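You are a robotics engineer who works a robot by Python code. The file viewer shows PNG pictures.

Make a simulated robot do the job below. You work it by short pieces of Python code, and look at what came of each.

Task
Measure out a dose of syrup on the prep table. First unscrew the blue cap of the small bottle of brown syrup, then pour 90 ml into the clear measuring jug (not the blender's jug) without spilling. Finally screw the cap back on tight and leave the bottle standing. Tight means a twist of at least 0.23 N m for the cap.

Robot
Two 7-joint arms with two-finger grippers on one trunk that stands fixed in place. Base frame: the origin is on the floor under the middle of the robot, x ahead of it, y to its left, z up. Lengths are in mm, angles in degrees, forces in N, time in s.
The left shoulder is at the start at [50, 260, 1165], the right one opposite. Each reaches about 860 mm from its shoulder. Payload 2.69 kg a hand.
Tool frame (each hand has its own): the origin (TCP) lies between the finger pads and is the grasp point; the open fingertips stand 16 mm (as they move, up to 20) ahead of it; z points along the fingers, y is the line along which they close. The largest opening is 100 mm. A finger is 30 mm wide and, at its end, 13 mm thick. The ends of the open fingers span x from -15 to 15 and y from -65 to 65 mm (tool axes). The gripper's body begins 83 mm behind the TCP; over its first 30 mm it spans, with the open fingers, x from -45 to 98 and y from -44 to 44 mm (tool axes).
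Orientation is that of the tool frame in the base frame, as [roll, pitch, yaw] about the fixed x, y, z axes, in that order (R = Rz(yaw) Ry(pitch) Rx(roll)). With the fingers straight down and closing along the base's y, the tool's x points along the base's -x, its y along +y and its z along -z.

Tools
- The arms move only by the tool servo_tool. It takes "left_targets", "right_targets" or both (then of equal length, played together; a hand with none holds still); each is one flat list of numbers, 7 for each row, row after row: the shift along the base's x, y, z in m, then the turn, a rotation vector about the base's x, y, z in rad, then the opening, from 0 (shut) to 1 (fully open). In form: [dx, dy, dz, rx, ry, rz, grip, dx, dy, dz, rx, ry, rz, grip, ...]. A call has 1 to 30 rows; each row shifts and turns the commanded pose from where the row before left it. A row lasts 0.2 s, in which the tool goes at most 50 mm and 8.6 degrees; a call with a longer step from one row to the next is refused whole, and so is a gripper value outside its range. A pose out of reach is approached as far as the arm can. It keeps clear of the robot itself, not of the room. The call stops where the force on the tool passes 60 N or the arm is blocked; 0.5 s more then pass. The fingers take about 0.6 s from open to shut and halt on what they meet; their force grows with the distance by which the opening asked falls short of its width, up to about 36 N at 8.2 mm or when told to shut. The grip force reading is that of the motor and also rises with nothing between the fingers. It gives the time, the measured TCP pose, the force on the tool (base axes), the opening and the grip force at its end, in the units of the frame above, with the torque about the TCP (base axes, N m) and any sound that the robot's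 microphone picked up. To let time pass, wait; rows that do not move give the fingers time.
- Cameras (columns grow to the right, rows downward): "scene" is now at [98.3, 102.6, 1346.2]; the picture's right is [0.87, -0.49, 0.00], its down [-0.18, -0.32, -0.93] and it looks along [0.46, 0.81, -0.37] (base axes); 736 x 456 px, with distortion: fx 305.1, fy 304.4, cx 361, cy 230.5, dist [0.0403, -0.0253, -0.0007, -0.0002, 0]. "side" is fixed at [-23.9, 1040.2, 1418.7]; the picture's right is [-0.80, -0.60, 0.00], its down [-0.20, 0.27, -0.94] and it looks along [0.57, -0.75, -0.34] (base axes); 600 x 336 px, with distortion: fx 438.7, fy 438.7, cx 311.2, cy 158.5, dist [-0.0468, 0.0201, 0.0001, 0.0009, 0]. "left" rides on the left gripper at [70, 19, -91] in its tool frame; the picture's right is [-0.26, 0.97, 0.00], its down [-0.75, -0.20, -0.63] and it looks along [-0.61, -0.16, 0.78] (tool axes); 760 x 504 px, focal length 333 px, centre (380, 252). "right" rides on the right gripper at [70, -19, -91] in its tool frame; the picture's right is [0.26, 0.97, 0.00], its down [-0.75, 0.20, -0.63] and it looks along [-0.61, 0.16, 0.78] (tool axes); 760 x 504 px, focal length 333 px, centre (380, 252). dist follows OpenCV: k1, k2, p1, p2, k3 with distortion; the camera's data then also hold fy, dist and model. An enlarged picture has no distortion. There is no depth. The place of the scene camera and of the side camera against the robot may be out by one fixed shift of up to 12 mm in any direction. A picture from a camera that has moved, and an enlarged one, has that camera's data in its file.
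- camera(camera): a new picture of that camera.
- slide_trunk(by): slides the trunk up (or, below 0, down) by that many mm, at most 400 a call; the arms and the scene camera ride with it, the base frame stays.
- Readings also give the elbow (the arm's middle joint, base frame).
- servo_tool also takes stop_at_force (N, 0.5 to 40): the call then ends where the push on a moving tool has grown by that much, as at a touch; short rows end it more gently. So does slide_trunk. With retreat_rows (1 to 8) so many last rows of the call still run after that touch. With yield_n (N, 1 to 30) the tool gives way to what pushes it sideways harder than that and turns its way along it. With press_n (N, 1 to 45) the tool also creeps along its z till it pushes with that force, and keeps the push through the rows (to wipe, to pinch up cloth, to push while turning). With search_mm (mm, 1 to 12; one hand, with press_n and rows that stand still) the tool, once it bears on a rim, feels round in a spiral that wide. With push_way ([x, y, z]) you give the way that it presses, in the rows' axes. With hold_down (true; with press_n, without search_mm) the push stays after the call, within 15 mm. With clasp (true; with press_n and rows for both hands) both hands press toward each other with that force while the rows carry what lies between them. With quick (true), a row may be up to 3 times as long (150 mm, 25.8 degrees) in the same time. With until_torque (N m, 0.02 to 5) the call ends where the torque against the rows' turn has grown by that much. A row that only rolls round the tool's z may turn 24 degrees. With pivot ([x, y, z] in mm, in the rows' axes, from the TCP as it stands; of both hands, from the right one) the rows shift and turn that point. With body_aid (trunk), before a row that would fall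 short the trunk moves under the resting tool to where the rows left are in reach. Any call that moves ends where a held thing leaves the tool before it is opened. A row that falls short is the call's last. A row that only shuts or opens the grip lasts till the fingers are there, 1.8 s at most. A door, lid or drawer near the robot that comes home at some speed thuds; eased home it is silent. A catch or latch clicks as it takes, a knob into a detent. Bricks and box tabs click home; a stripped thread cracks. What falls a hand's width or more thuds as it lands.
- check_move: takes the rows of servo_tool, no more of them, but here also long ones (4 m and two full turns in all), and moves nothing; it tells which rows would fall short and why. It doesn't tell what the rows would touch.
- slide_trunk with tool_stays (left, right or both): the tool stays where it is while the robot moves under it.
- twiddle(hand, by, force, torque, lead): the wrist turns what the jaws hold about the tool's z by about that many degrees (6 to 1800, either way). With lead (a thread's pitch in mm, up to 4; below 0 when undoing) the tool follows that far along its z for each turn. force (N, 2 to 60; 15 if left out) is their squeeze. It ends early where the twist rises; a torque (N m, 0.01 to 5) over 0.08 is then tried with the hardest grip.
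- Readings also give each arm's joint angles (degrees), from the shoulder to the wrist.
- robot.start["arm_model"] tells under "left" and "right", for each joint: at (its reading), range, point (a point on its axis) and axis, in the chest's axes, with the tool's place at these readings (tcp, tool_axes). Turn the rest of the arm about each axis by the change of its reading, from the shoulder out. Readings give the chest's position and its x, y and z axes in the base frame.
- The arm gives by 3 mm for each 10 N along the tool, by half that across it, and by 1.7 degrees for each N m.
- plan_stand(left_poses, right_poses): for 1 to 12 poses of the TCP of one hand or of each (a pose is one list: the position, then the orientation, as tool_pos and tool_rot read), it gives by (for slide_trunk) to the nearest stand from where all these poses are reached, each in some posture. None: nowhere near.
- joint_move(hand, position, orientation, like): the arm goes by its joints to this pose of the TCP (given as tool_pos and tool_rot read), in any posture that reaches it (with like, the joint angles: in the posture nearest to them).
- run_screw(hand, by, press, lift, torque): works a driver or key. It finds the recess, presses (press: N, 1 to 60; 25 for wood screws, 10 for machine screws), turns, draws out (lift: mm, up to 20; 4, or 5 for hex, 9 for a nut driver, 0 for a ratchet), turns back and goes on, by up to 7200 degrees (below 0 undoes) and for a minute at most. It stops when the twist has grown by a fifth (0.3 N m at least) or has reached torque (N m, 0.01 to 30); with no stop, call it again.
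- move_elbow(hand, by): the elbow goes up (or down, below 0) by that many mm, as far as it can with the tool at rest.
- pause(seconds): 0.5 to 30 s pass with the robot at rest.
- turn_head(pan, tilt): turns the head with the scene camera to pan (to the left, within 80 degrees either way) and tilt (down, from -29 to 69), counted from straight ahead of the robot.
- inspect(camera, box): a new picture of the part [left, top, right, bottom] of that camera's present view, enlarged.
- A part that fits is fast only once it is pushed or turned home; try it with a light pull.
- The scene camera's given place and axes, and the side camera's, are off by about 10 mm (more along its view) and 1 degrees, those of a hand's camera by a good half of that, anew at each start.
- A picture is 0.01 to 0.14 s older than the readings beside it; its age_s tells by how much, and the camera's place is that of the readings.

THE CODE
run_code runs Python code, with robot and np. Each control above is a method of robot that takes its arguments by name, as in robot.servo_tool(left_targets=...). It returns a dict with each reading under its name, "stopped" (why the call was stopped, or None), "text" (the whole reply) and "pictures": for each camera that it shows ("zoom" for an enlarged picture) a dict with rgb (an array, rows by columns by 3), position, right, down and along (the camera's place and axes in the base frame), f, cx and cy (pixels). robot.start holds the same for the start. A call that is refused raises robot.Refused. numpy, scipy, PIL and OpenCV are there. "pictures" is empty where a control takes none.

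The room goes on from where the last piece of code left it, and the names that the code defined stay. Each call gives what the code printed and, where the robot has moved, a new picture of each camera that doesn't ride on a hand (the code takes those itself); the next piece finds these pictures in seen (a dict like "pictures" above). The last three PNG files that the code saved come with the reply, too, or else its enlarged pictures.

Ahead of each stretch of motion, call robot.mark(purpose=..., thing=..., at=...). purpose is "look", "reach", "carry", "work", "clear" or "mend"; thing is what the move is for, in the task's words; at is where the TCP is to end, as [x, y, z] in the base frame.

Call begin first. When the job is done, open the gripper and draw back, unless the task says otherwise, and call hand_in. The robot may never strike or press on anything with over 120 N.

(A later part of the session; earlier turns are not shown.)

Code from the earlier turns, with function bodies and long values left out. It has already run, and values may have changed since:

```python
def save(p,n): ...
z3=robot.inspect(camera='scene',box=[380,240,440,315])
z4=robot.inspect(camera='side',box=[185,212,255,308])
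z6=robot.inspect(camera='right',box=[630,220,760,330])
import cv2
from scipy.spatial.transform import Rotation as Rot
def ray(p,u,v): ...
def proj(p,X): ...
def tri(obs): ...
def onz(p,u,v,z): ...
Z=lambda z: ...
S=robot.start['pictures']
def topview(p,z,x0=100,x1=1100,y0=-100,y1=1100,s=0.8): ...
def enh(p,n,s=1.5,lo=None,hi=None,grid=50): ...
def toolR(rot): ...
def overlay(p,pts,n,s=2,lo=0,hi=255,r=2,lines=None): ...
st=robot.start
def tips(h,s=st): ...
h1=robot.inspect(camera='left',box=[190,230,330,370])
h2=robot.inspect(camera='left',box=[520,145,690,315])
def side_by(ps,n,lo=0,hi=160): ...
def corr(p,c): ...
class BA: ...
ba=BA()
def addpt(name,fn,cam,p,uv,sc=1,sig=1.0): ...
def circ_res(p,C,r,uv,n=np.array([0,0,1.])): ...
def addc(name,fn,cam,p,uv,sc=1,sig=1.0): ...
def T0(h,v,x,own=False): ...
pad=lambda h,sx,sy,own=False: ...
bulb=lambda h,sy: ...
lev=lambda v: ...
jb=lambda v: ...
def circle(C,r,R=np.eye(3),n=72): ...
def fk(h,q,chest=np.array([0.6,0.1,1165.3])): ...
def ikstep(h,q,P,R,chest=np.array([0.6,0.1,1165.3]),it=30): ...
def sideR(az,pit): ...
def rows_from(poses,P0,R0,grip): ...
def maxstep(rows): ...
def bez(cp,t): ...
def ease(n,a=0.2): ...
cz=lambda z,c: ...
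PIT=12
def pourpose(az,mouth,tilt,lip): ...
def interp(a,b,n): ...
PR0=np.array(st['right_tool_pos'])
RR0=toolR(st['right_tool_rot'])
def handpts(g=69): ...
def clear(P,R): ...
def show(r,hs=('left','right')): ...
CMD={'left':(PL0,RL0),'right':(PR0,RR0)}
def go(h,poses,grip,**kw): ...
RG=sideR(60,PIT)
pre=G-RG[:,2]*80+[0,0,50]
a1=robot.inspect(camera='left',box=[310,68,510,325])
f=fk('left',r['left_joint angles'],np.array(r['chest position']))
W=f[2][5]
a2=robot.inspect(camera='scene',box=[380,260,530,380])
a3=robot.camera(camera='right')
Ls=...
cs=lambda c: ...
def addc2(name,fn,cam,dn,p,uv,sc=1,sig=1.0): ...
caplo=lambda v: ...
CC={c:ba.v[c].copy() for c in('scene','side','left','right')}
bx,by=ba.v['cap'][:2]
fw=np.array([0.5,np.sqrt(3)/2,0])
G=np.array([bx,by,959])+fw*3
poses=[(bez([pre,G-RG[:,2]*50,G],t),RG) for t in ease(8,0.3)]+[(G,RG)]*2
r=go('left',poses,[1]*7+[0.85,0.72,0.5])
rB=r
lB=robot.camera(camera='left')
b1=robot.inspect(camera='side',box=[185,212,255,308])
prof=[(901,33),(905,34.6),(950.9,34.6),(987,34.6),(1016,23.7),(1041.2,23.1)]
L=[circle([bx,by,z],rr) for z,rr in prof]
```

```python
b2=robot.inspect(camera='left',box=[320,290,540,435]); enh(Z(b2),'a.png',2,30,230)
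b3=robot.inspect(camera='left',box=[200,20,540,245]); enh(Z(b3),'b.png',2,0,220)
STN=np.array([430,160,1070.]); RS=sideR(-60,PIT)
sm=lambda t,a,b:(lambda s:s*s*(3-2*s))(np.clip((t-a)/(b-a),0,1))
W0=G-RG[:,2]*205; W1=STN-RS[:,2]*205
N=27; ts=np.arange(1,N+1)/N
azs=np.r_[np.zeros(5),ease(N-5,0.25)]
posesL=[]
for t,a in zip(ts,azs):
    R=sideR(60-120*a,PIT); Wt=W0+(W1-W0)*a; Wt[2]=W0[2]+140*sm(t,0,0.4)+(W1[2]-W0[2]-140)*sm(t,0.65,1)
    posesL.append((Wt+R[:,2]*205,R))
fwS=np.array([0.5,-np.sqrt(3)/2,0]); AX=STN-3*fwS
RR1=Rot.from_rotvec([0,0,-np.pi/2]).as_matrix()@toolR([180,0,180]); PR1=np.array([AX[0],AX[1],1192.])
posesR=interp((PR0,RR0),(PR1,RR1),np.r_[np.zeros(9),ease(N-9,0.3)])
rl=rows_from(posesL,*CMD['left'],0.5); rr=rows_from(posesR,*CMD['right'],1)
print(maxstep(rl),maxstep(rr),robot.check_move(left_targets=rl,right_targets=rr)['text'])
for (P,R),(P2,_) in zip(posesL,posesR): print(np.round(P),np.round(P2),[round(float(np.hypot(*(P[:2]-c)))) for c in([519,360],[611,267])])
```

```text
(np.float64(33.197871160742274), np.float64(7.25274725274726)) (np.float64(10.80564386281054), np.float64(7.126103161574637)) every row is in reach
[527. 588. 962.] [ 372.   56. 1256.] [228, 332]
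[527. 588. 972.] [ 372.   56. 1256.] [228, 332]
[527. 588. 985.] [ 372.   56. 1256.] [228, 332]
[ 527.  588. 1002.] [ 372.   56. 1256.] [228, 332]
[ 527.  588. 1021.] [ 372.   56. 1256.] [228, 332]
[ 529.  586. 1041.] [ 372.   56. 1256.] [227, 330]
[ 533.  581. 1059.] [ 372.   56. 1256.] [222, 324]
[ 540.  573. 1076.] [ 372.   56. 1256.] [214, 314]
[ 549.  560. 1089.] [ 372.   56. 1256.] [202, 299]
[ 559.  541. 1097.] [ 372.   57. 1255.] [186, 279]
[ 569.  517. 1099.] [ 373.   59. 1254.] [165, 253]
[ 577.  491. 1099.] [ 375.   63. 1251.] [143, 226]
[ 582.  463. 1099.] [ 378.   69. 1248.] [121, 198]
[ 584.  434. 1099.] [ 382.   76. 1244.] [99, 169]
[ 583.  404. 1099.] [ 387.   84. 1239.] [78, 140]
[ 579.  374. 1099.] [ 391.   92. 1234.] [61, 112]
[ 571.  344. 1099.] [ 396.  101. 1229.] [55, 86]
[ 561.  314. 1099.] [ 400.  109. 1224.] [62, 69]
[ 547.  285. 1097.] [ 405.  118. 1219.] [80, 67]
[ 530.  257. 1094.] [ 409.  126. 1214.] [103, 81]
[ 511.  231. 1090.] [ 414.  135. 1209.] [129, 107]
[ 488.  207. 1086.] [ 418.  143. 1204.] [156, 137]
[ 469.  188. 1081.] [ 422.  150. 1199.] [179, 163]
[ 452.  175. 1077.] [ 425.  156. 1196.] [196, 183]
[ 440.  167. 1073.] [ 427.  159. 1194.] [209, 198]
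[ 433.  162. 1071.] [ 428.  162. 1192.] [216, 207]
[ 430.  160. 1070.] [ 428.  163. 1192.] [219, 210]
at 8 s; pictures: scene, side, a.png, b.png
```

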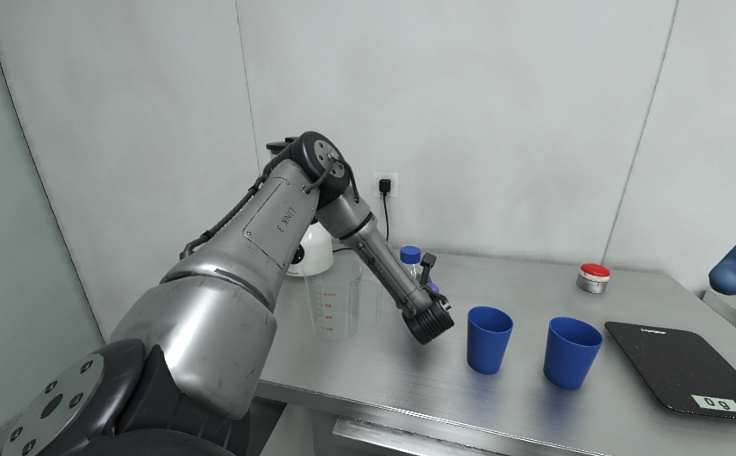

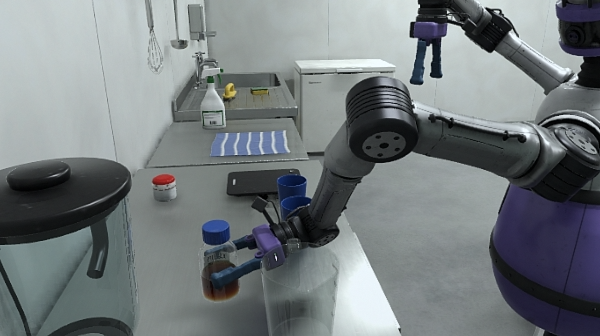

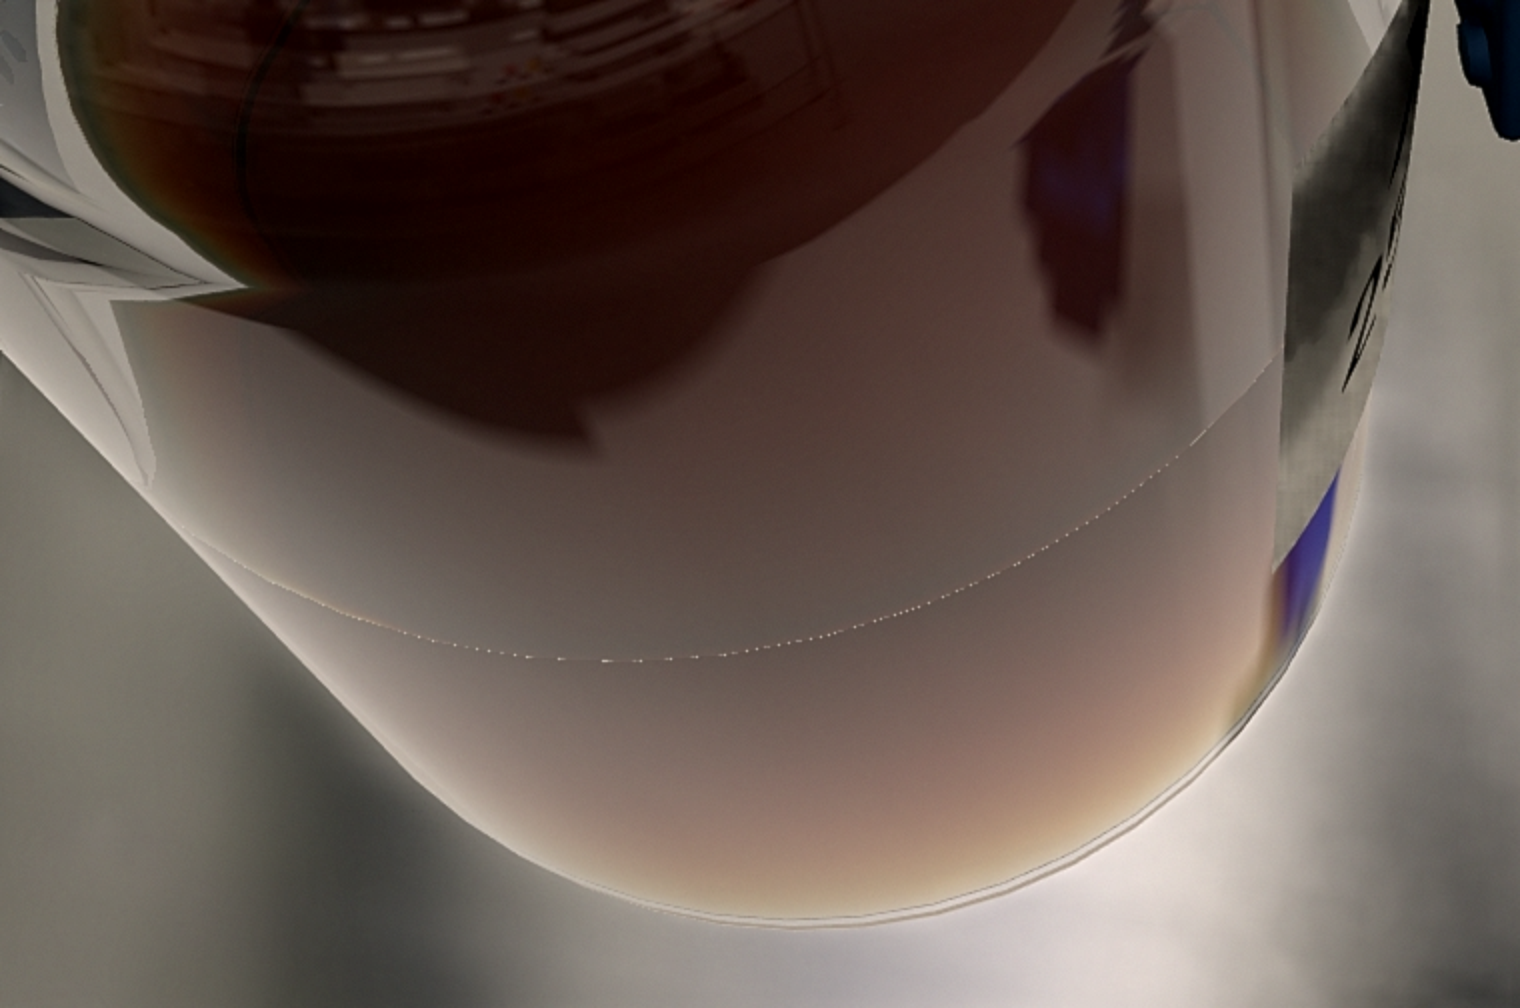

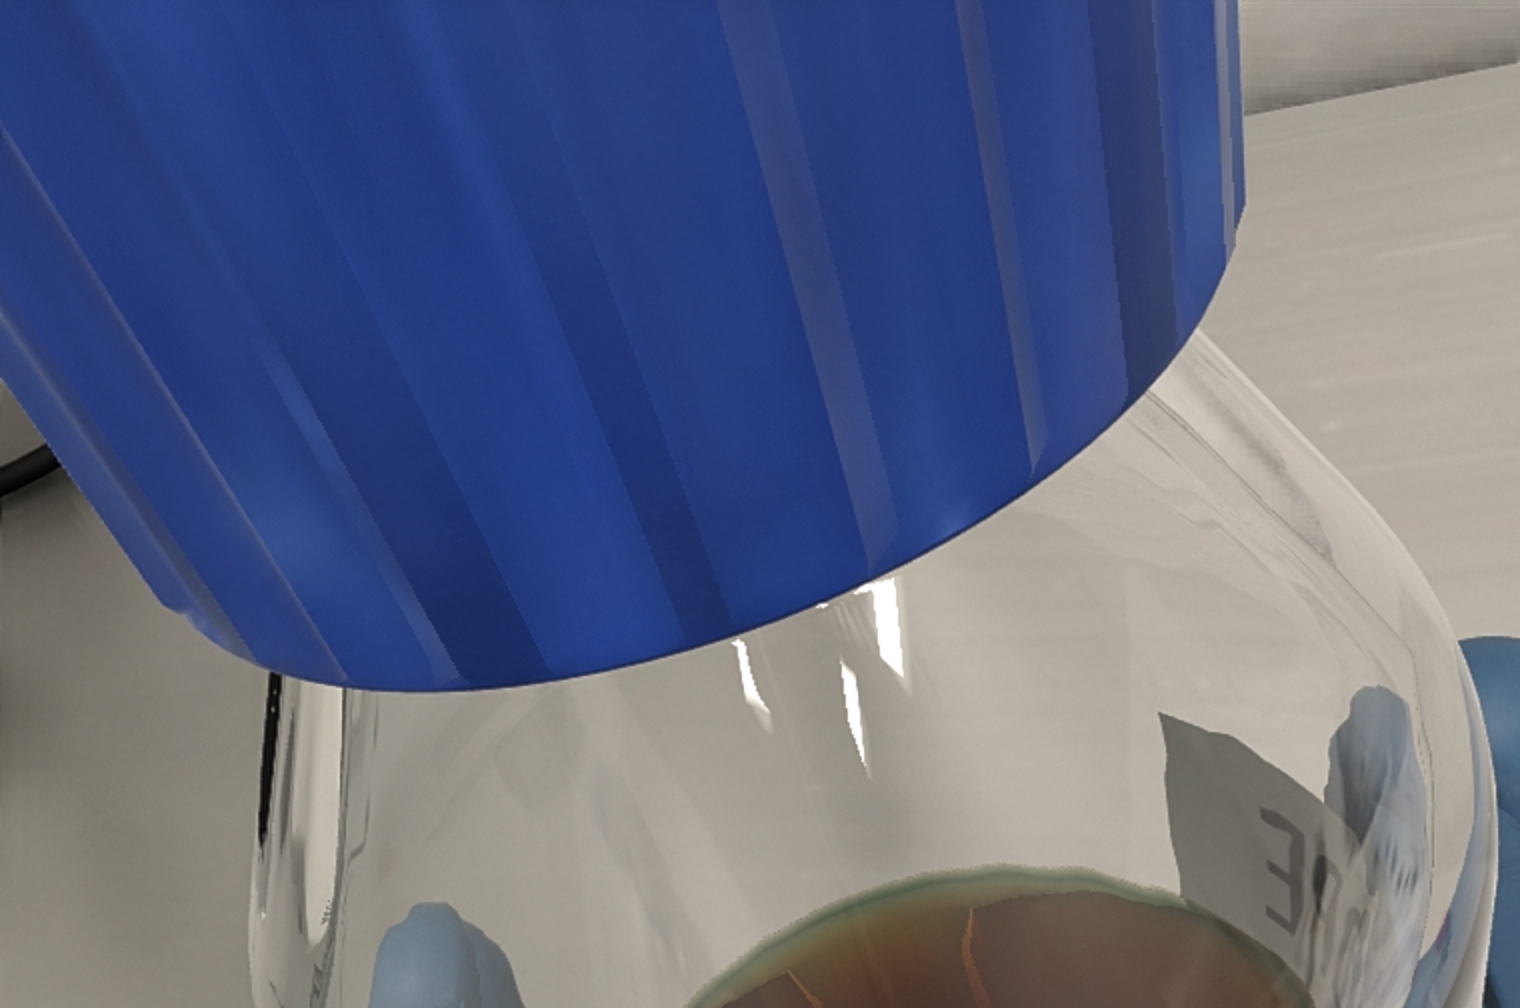

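```python
def go2(pl,gl,pr,gr,**kw):
    rl=rows_from(pl,*CMD['left'],gl); rr=rows_from(pr,*CMD['right'],gr)
    r=robot.servo_tool(left_targets=rl,right_targets=rr,**kw)
    CMD['left']=(np.array(pl[-1][0],float),pl[-1][1]); CMD['right']=(np.array(pr[-1][0],float),pr[-1][1]); return r
fl=lambda v:[float(x) for x in v]
robot.mark(purpose='carry',thing='small bottle of brown syrup',at=fl(STN))
r=go2(posesL,0.5,posesR,[1]*21+[0.92,0.84,0.76,0.72,0.72,0.72]); show(r); rC=r
lC=robot.camera(camera='left'); save(lC['pictures']['left'],'a.png')
rc=robot.camera(camera='right')
Lc=[circle([AX[0],AX[1],z+111],q) for z,q in prof]
overlay(corr(rc['pictures']['right'],CC['right']),None,'b.png',1.5,0,220,lines=Lc)
c1=robot.inspect(camera='scene',box=[540,310,736,456]); overlay(cz(c1,'scene'),None,'c.png',2,0,220,lines=Lc)
```

```text
t 10.4 stopped stopped in row 9 (left hand): the held thing left the tool; the commanded pose is now the measured one chest [1.0, 0.6, 1164.4]
left [542.0, 568.6, 1080.3] [-179.0, -77.9, 52.0] F [-0.9, -0.1, 0.9] T [-0.02, -0.03, 0.03] gap 50.1 0.1 
   q [-36.8, 130.1, 8.7, 110.6, 27.6, -75.7, -51.1] elb [194.8, 510.3, 1326.8]
right [371.6, 56.1, 1255.6] [179.9, 0.0, -180.0] F [-1.2, -0.7, 0.4] T [-0.03, -0.02, -0.02] gap 99.9 0.1 
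   q [121.7, -0.3, -75.3, 75.1, -61.2, 110.0, -95.2] elb [328.2, -239.1, 1341.7]
>> left joints allow a turn about the tool's z of: [130.0, -250.0]
>> right joints allow a turn about the tool's z of: [310.0, -80.0]
>> stopped in row 9 (left hand): the held thing left the tool; the commanded pose is now the measured one
at 10 s; pictures: scene, side, a.png, b.png, c.png
```

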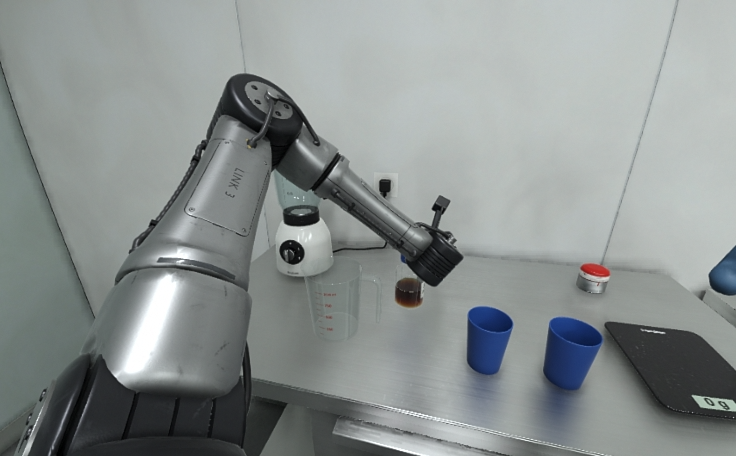

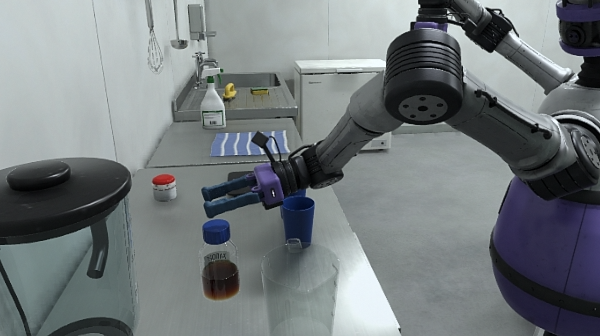

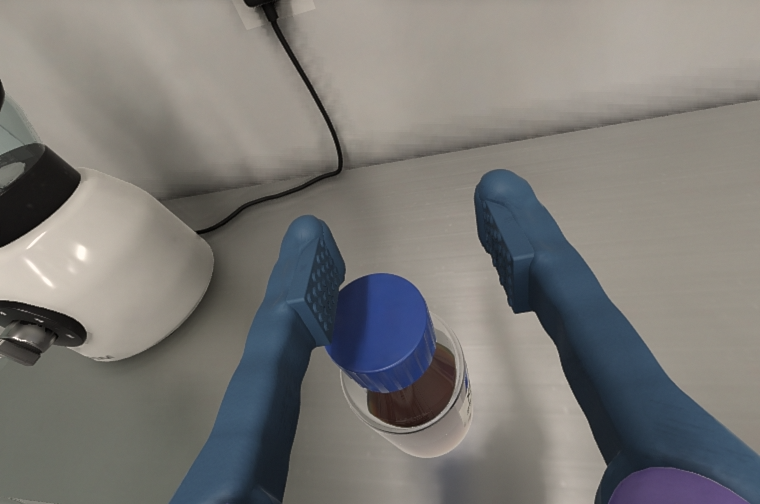

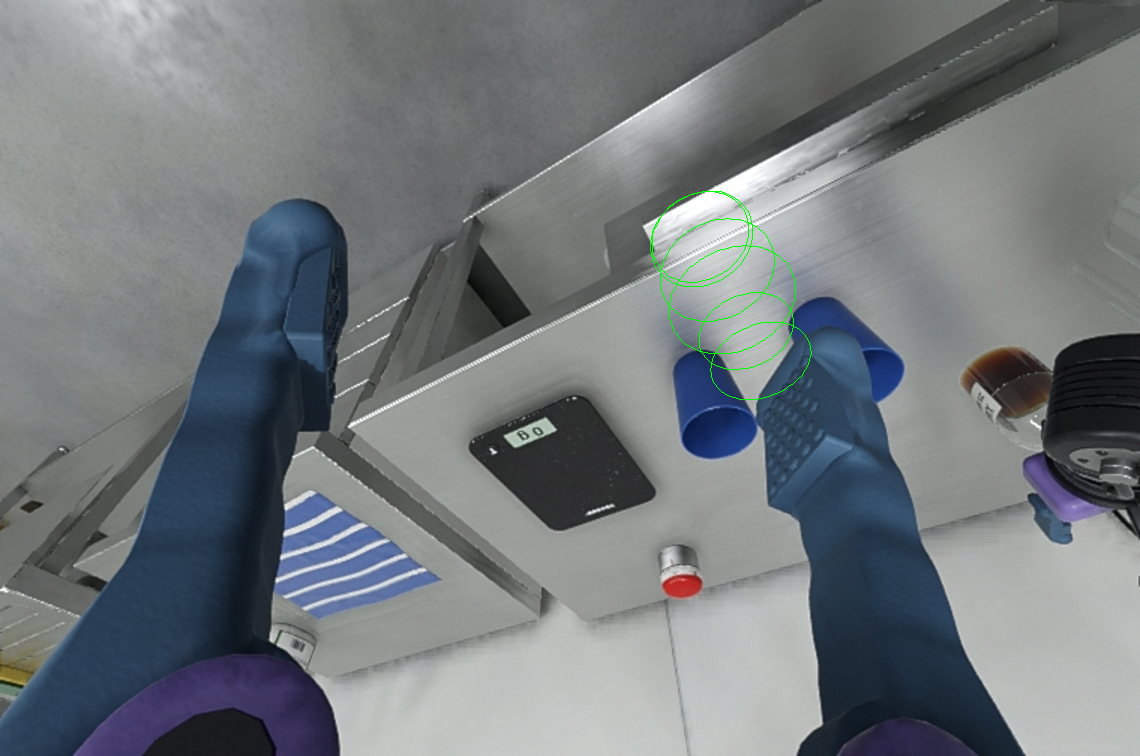

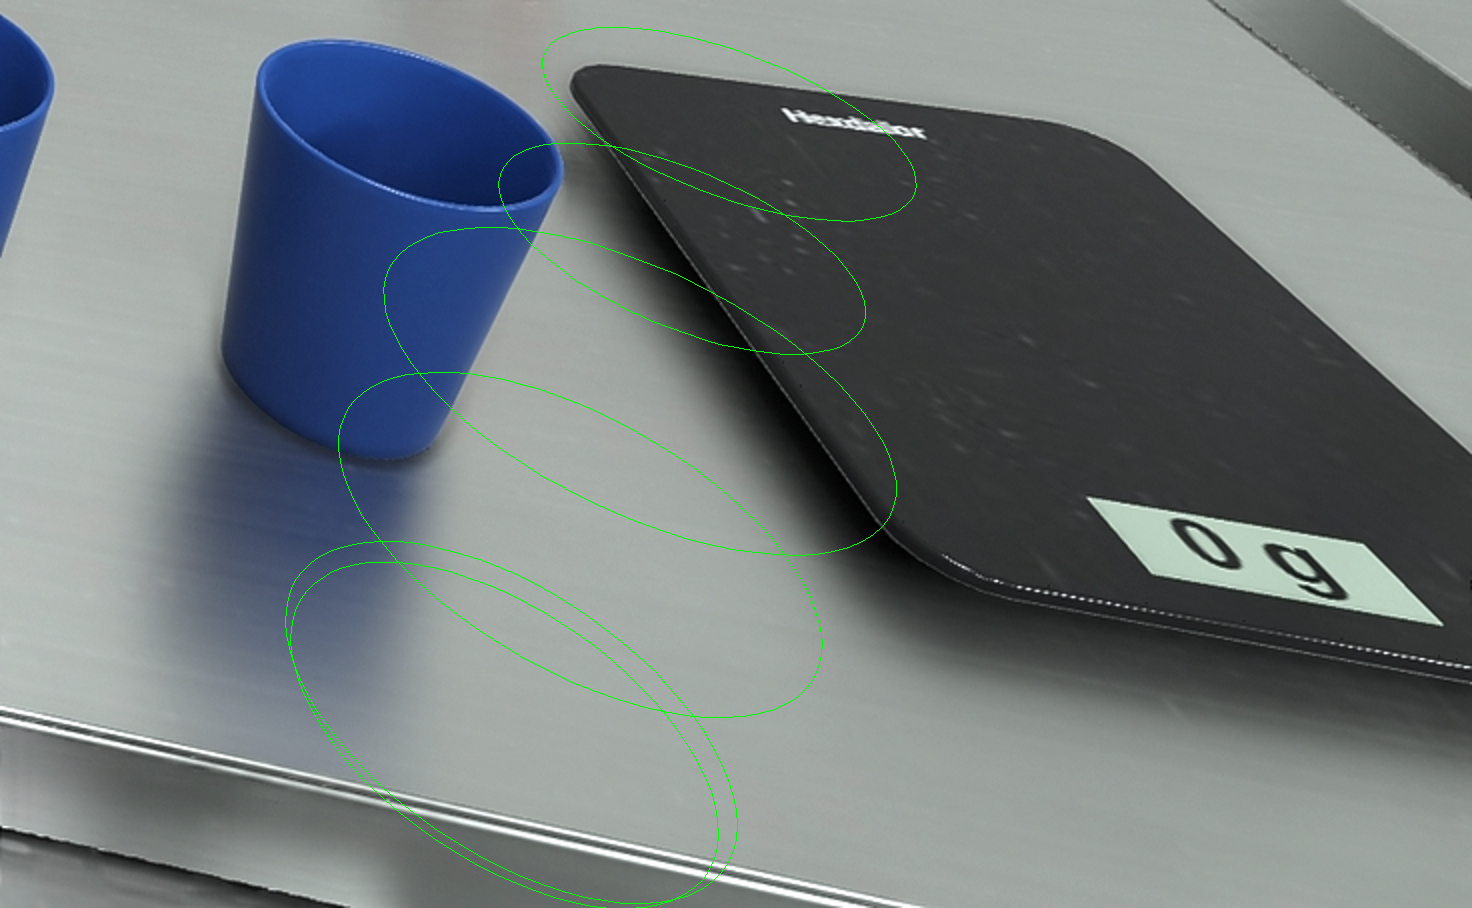

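```python
print(rB['text']); print(rC['text'])
d1=robot.inspect(camera='side',box=[185,212,255,308]); overlay(cz(d1,'side'),None,'a.png',2,0,200,lines=L)
d2=robot.inspect(camera='left',box=[300,262,500,468]); overlay(cz(d2,'left'),None,'b.png',2,0,220,lines=L)
d3=robot.inspect(camera='scene',box=[380,240,440,315]); overlay(cz(d3,'scene'),None,'c.png',2.2,0,200,lines=L)
```

```text
time_s: 8.3
left_tool_pos: [526.0, 588.4, 959.4]
left_tool_rot: [-179.1, -78.2, 59.1]
left_force: [0.8, 0.6, -1.4]
left_mean force: [-0.08, -0.13, -0.53]
left_torque: [0.02, 0.01, 0.01]
left_finger_gap: 71.1
left_grip_force: 36.6
left_joint angles: [-60.4, 132.2, 13.4, 102.6, 24.9, -81.9, -35.9]
left_elbow: [256.3, 499.2, 1257.8]
right_tool_pos: [371.8, 56.4, 1255.6]
right_tool_rot: [179.9, 0.0, -180.0]
right_force: [0.6, 0.2, 0.1]
right_mean force: [0.21, -0.04, -0.11]
right_torque: [0.01, -0.01, 0.0]
right_finger_gap: 99.9
right_grip_force: 0.0
right_joint angles: [121.7, -0.3, -75.3, 75.0, -61.2, 110.0, -95.2]
right_elbow: [328.2, -239.1, 1341.7]
left joints allow a turn about the tool's z of: [150.0, -210.0]
trunk travel left (down, up): [-223.0, 99.0]
chest position: [1.2, 0.8, 1164.4]
chest axes: [[1.0, 0.0, -0.0003], [0.0, 1.0, -0.0003], [0.0003, 0.0003, 1.0]]
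head pan, tilt: [60.4, 21.7]
time_s: 10.4
left_tool_pos: [542.0, 568.6, 1080.3]
left_tool_rot: [-179.0, -77.9, 52.0]
left_force: [-0.9, -0.1, 0.9]
left_torque: [-0.02, -0.03, 0.03]
left_finger_gap: 50.1
left_grip_force: 0.1
left_joint angles: [-36.8, 130.1, 8.7, 110.6, 27.6, -75.7, -51.1]
left_elbow: [194.8, 510.3, 1326.8]
right_tool_pos: [371.6, 56.1, 1255.6]
right_tool_rot: [179.9, 0.0, -180.0]
right_force: [-1.2, -0.7, 0.4]
right_torque: [-0.03, -0.02, -0.02]
right_finger_gap: 99.9
right_grip_force: 0.1
right_joint angles: [121.7, -0.3, -75.3, 75.1, -61.2, 110.0, -95.2]
right_elbow: [328.2, -239.1, 1341.7]
left joints allow a turn about the tool's z of: [130.0, -250.0]
right joints allow a turn about the tool's z of: [310.0, -80.0]
trunk travel left (down, up): [-223.0, 100.0]
chest position: [1.0, 0.6, 1164.4]
chest axes: [[1.0, 0.0, 0.0], [0.0, 1.0, 0.0], [0.0, 0.0, 1.0]]
head pan, tilt: [60.4, 21.7]
stopped in row 9 (left hand): the held thing left the tool; the commanded pose is now the measured one
at 10 s; pictures: a.png, b.png, c.png
```

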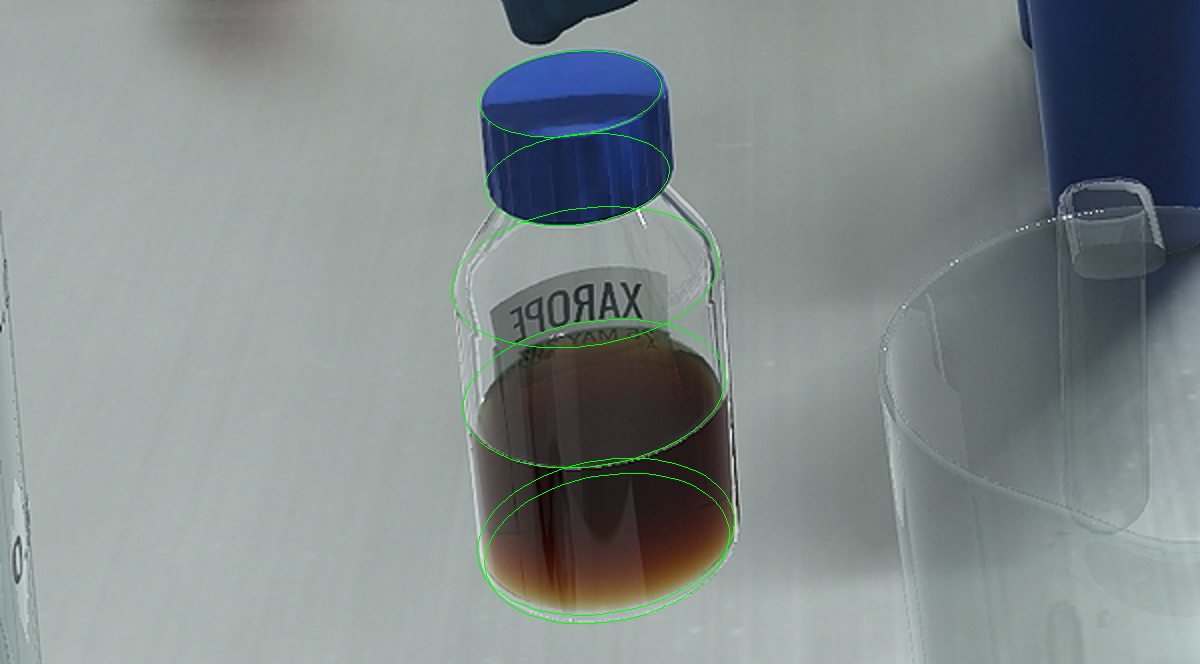

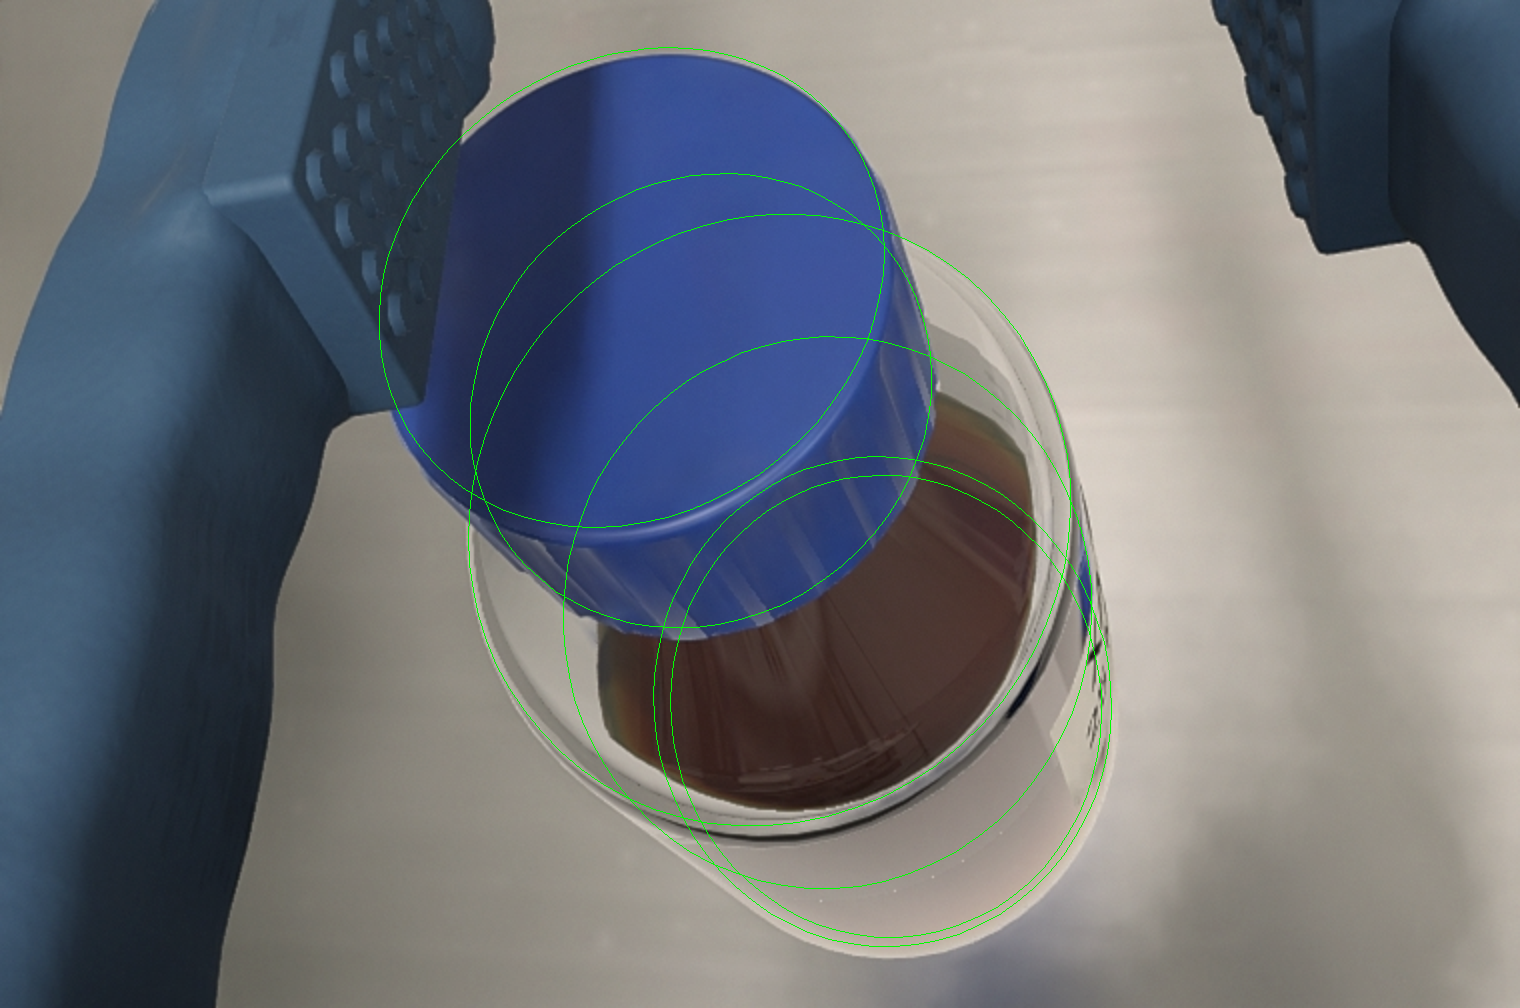

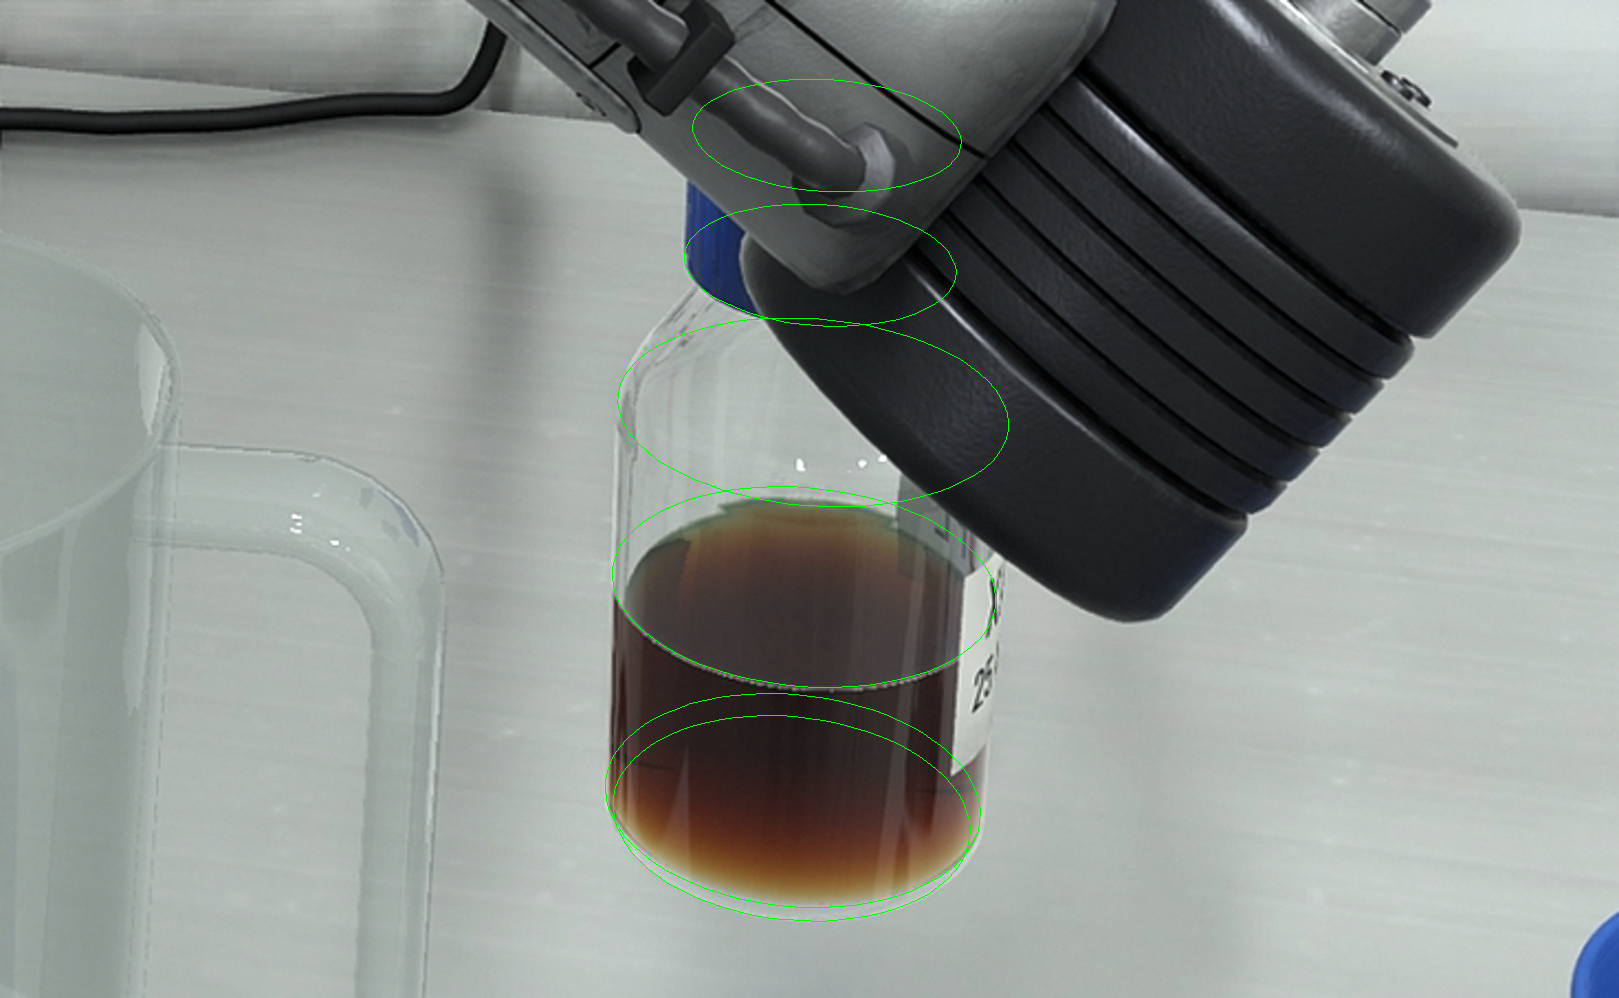

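```python
def reg(p,q,box,mode=cv2.MOTION_TRANSLATION):
    a=cv2.cvtColor(np.asarray(p['rgb']).astype(np.uint8),cv2.COLOR_RGB2GRAY).astype(np.float32); b=cv2.cvtColor(np.asarray(q['rgb']).astype(np.uint8),cv2.COLOR_RGB2GRAY).astype(np.float32)
    l,t,r_,bt=box; W=np.array([[1,0,l],[0,1,t]],np.float32)
    cc,W=cv2.findTransformECC(a[t:bt,l:r_],b,W,mode,(3,200,1e-6),None,3)
    return np.round(W[:,2]-[l,t],2),round(cc,3)
for nm,q in(('grip',b1),('after',d1)):
    print(nm,'cap',reg(Z(z4),Z(q),(230,75,345,118)),'bottom',reg(Z(z4),Z(q),(235,270,375,320)),'label',reg(Z(z4),Z(q),(305,135,335,162)),'jug',reg(Z(z4),Z(q),(440,200,480,320)),'blender',reg(Z(z4),Z(q),(2,200,30,320)))
print('scene',reg(Z(z3),Z(d3),(270,300,455,425)),'cable',reg(Z(z3),Z(d3),(100,5,240,70)))
def totool(h,r,X): return (np.array(X)-np.array(r[h+'_tool_pos']))@toolR(r[h+'_tool_rot'])
def ontoolplane(h,r,p,u,v,x):
    o,d=ray(p,u,v); R=toolR(r[h+'_tool_rot']); o=totool(h,r,o); d=d@R; return o+d*(x-o[0])/d[0]
pB=corr(lB['pictures']['left'],CC['left']); pC=corr(lC['pictures']['left'],CC['left'])
print('71:',[np.round(ontoolplane('left',rB,pB,*a),1) for a in[(541,254,10.5),(537,308,-10.5),(312,346,-10.5)]])
print('50:',[np.round(ontoolplane('left',rC,pC,*a),1) for a in[(513,260,10.5),(514,312,-10.5),(304,301,10.5),(330,344,-10.5),(482,199,10.5),(324,226,10.5)]])
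print('100:',[np.round(ontoolplane('left',st,cz(z,'left'),*a),1) for z,a in[(h1,(346,291,10.5)),(h1,(359,94,10.5)),(h2,(315,303,10.5)),(h2,(276,121,10.5))]])
print('axis',totool('left',rB,[bx,by,959]))
overlay(pB,None,'a.png',2,0,200,lines=L+[circle([bx,by,959],35)])
```

```text
grip cap (array([0.07, 1.64]), 0.975) bottom (array([-0.04, -3.37]), 0.879) label (array([-0.04,  2.2 ]), 0.892) jug (array([ -0.93, -17.69]), 0.44) blender (array([ 0.1 , -0.04]), 0.887)
after cap (array([ 1.34, -0.06]), 0.997) bottom (array([ 1.17, -0.05]), 1.0) label (array([ 0.55, -0.1 ]), 0.989) jug (array([0.03, 0.11]), 0.998) blender (array([ 0.  , -0.01]), 0.997)
scene (array([ 0.61, -0.42]), 0.997) cable (array([ 0.45, -0.71]), 0.981)
71: [array([ 10.5,  32.4, -22.6]), array([-10.5,  32.4, -21.3]), array([-10.5, -34.4, -21.7])]
50: [array([ 10.5,  27.3, -21.2]), array([-10.5,  27.5, -20.1]), array([ 10.5, -27.5, -21.8]), array([-10.5, -28. , -20.8]), array([10.5, 26.7,  8.7]), array([ 10.5, -27. ,  13.9])]
100: [array([ 10.5, -43.8, -22.8]), array([ 10.5, -51.5,   3.6]), array([ 10.5,  43.1, -22.8]), array([10.5, 51.2,  3.9])]
axis [-0.97349617  1.20194541 -2.72305064]
at 10 s; pictures: a.png
```

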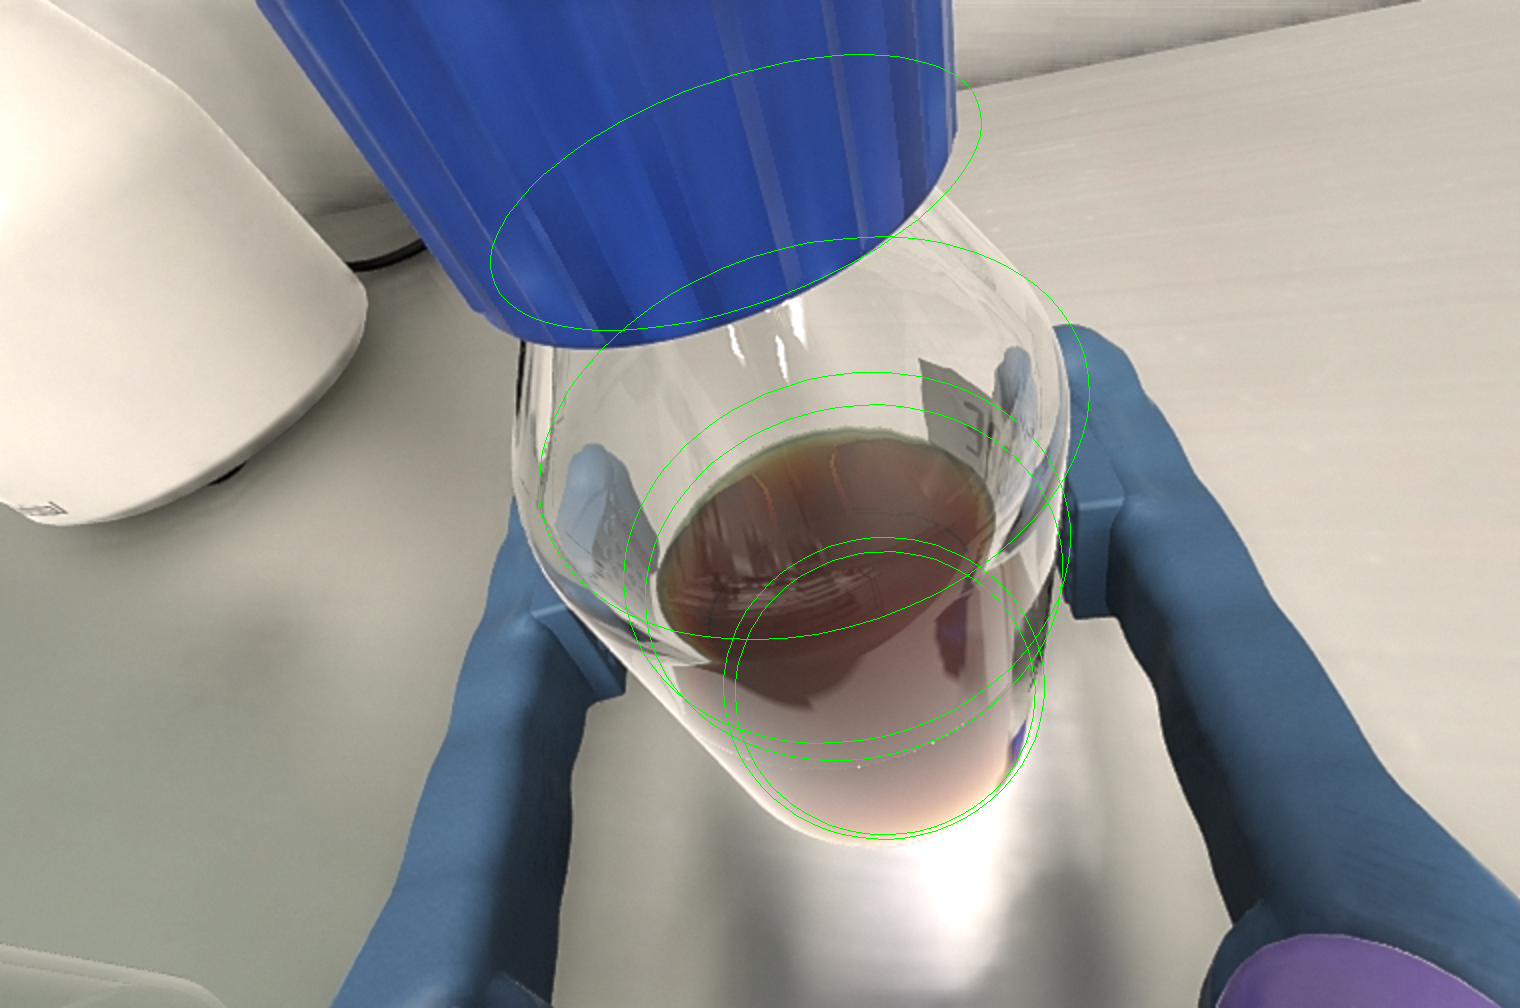

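```python
def sync(r,hs=('left','right')):
    for h in hs: CMD[h]=(np.array(r[h+'_tool_pos'],float),toolR(r[h+'_tool_rot']))
sync(rC)
P0,R0=CMD['left']
G=np.array([bx-0.5,by-0.4,957])+fw*4
tt=ease(9,0.3)
Rs=interp((P0,R0),(G,RG),np.minimum(1,tt*2.5))
poses=[(bez([P0,[G[0],G[1],1070],[G[0],G[1],1040],[G[0],G[1],1000],G],t),R) for t,(_,R) in zip(tt,Rs)]+[(G,RG)]*2
print([np.round(p[0]) for p in poses])
robot.mark(purpose='mend',thing='small bottle of brown syrup',at=fl(G))
r=go('left',[(P0,R0)]+poses,[1]*10+[0,0]); show(r,['left']); print(r.get('left_mean force')); rD=r
lD=robot.camera(camera='left'); save(lD['pictures']['left'],'a.png')
if r['stopped'] is None:
    r=go('left',[(G+[0,0,z],RG) for z in(2,5,8,10,10,10,10)],0); show(r,['left']); print(r.get('left_mean force')); rE=r
    lE=robot.camera(camera='left'); save(lE['pictures']['left'],'b.png')
    e1=robot.inspect(camera='side',box=[185,212,255,308]); overlay(cz(e1,'side'),None,'c.png',2,0,200,lines=L)
```

```text
[array([ 540.,  571., 1079.]), array([ 536.,  576., 1074.]), array([ 531.,  583., 1062.]), array([ 529.,  586., 1045.]), array([ 528.,  588., 1024.]), array([ 527.,  588., 1000.]), array([527., 588., 977.]), array([527., 588., 962.]), array([527., 588., 957.]), array([527., 588., 957.]), array([527., 588., 957.])]
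t 14.8 stopped None chest [0.8, 0.4, 1164.5]
left [527.8, 588.1, 956.1] [-179.3, -78.0, 59.3] F [-0.1, 0.5, 1.8] T [-0.06, 0.09, -0.04] gap 71.1 35.4 
   q [-61.2, 132.6, 13.7, 101.9, 25.1, -81.7, -35.6] elb [255.2, 498.8, 1256.7]
>> left joints allow a turn about the tool's z of: [150.0, -210.0]
[0.18, 0.13, 0.25]
t 16.2 stopped None chest [1.4, 1.0, 1164.4]
left [526.8, 588.8, 965.1] [-179.2, -78.1, 59.3] F [0.1, -0.3, -3.9] T [-0.02, -0.02, -0.03] gap 71.1 35.4 
   q [-59.2, 132.2, 13.1, 102.9, 25.4, -81.7, -36.6] elb [251.7, 502.6, 1261.2]
>> left joints allow a turn about the tool's z of: [150.0, -220.0]
[0.11, -0.24, -4.1]
at 16 s; pictures: scene, side, a.png, b.png, c.png
```

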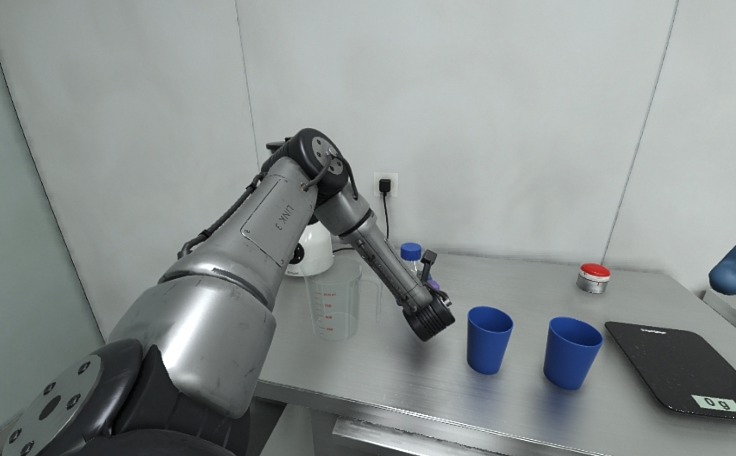

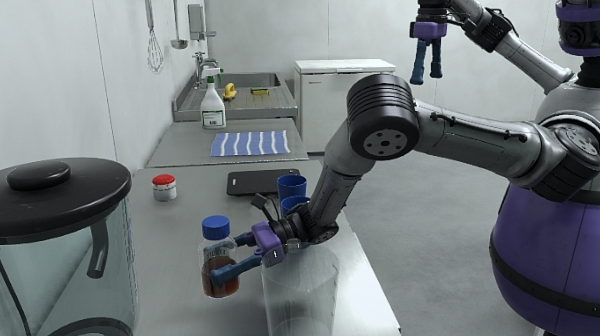

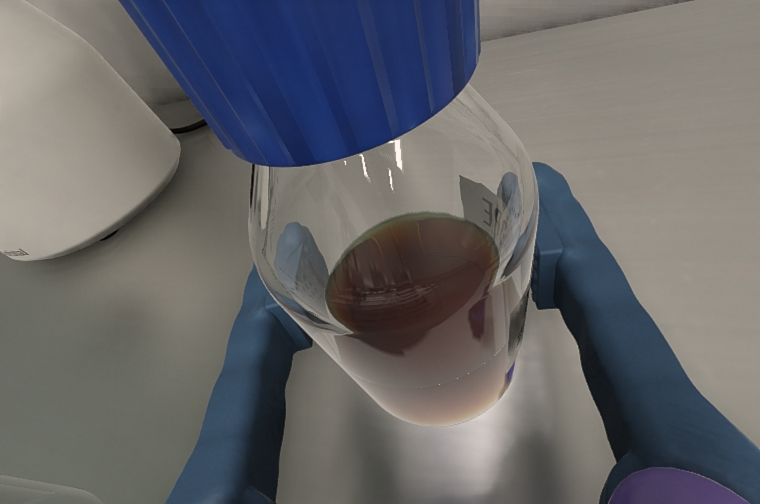

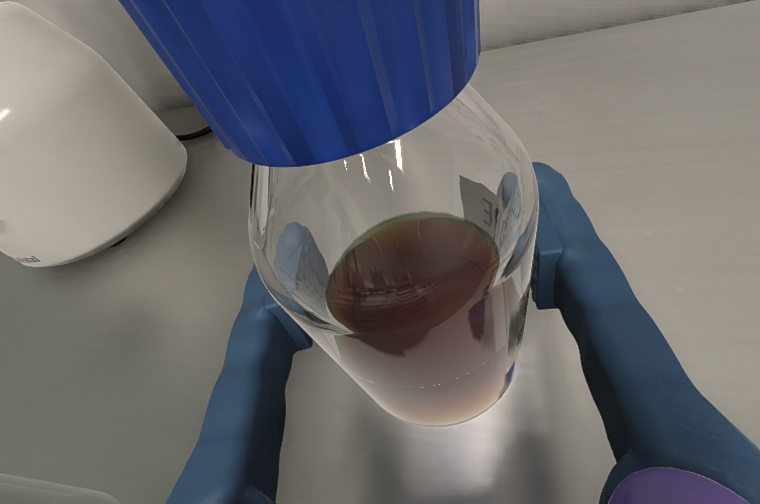

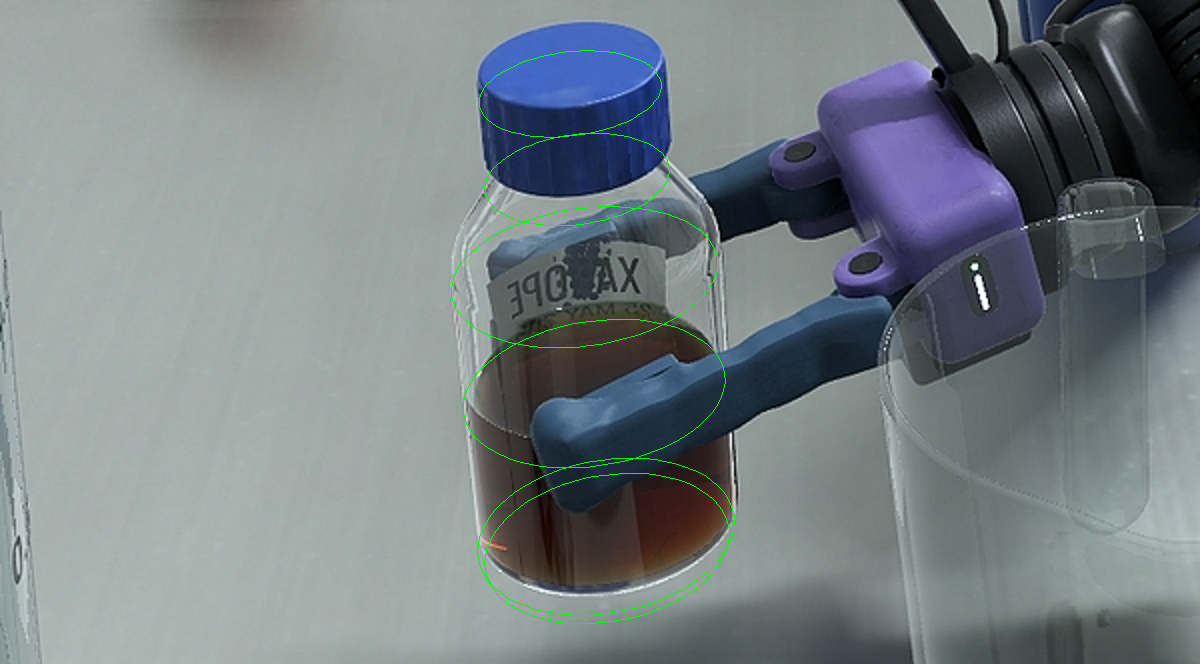

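```python
p=robot.pause(seconds=2); print(p['left_force'],p.get('left_mean force')); wfull=[p.get('left_mean force',p['left_force'])]
lF=robot.camera(camera='left'); LP=lambda x:x['pictures']['left']
print('creep',reg(LP(lD),LP(lE),(230,110,470,180)),reg(LP(lD),LP(lF),(230,110,470,180)))
robot.mark(purpose='mend',thing='small bottle of brown syrup',at=fl(G))
r=go('left',[(G+[0,0,z],RG) for z in(6,2,0,-1,-2,-3,-4)],0,stop_at_force=14); show(r,['left']); rF=r
lG=robot.camera(camera='left'); print('press',reg(LP(lD),LP(lG),(230,110,470,180))); save(LP(lG),'a.png')
```

```text
[0.3, 0.6, -4.5] [0.1, 0.2, -4.29]
creep (array([ 0.07, -0.02]), 0.999) (array([ 0.08, -0.02]), 0.999)
t 19.9 stopped None chest [0.9, 0.4, 1165.3]
left [528.5, 587.0, 957.2] [-179.4, -78.2, 59.4] F [1.1, -0.3, 7.8] T [-0.16, 0.19, 0.01] gap 71.1 35.3 
   q [-61.4, 132.6, 13.8, 101.8, 25.1, -81.7, -35.6] elb [257.8, 499.2, 1256.3]
>> left joints allow a turn about the tool's z of: [150.0, -210.0]
press (array([-0.02, -0.09]), 0.999)
at 20 s; pictures: scene, side, a.png
```

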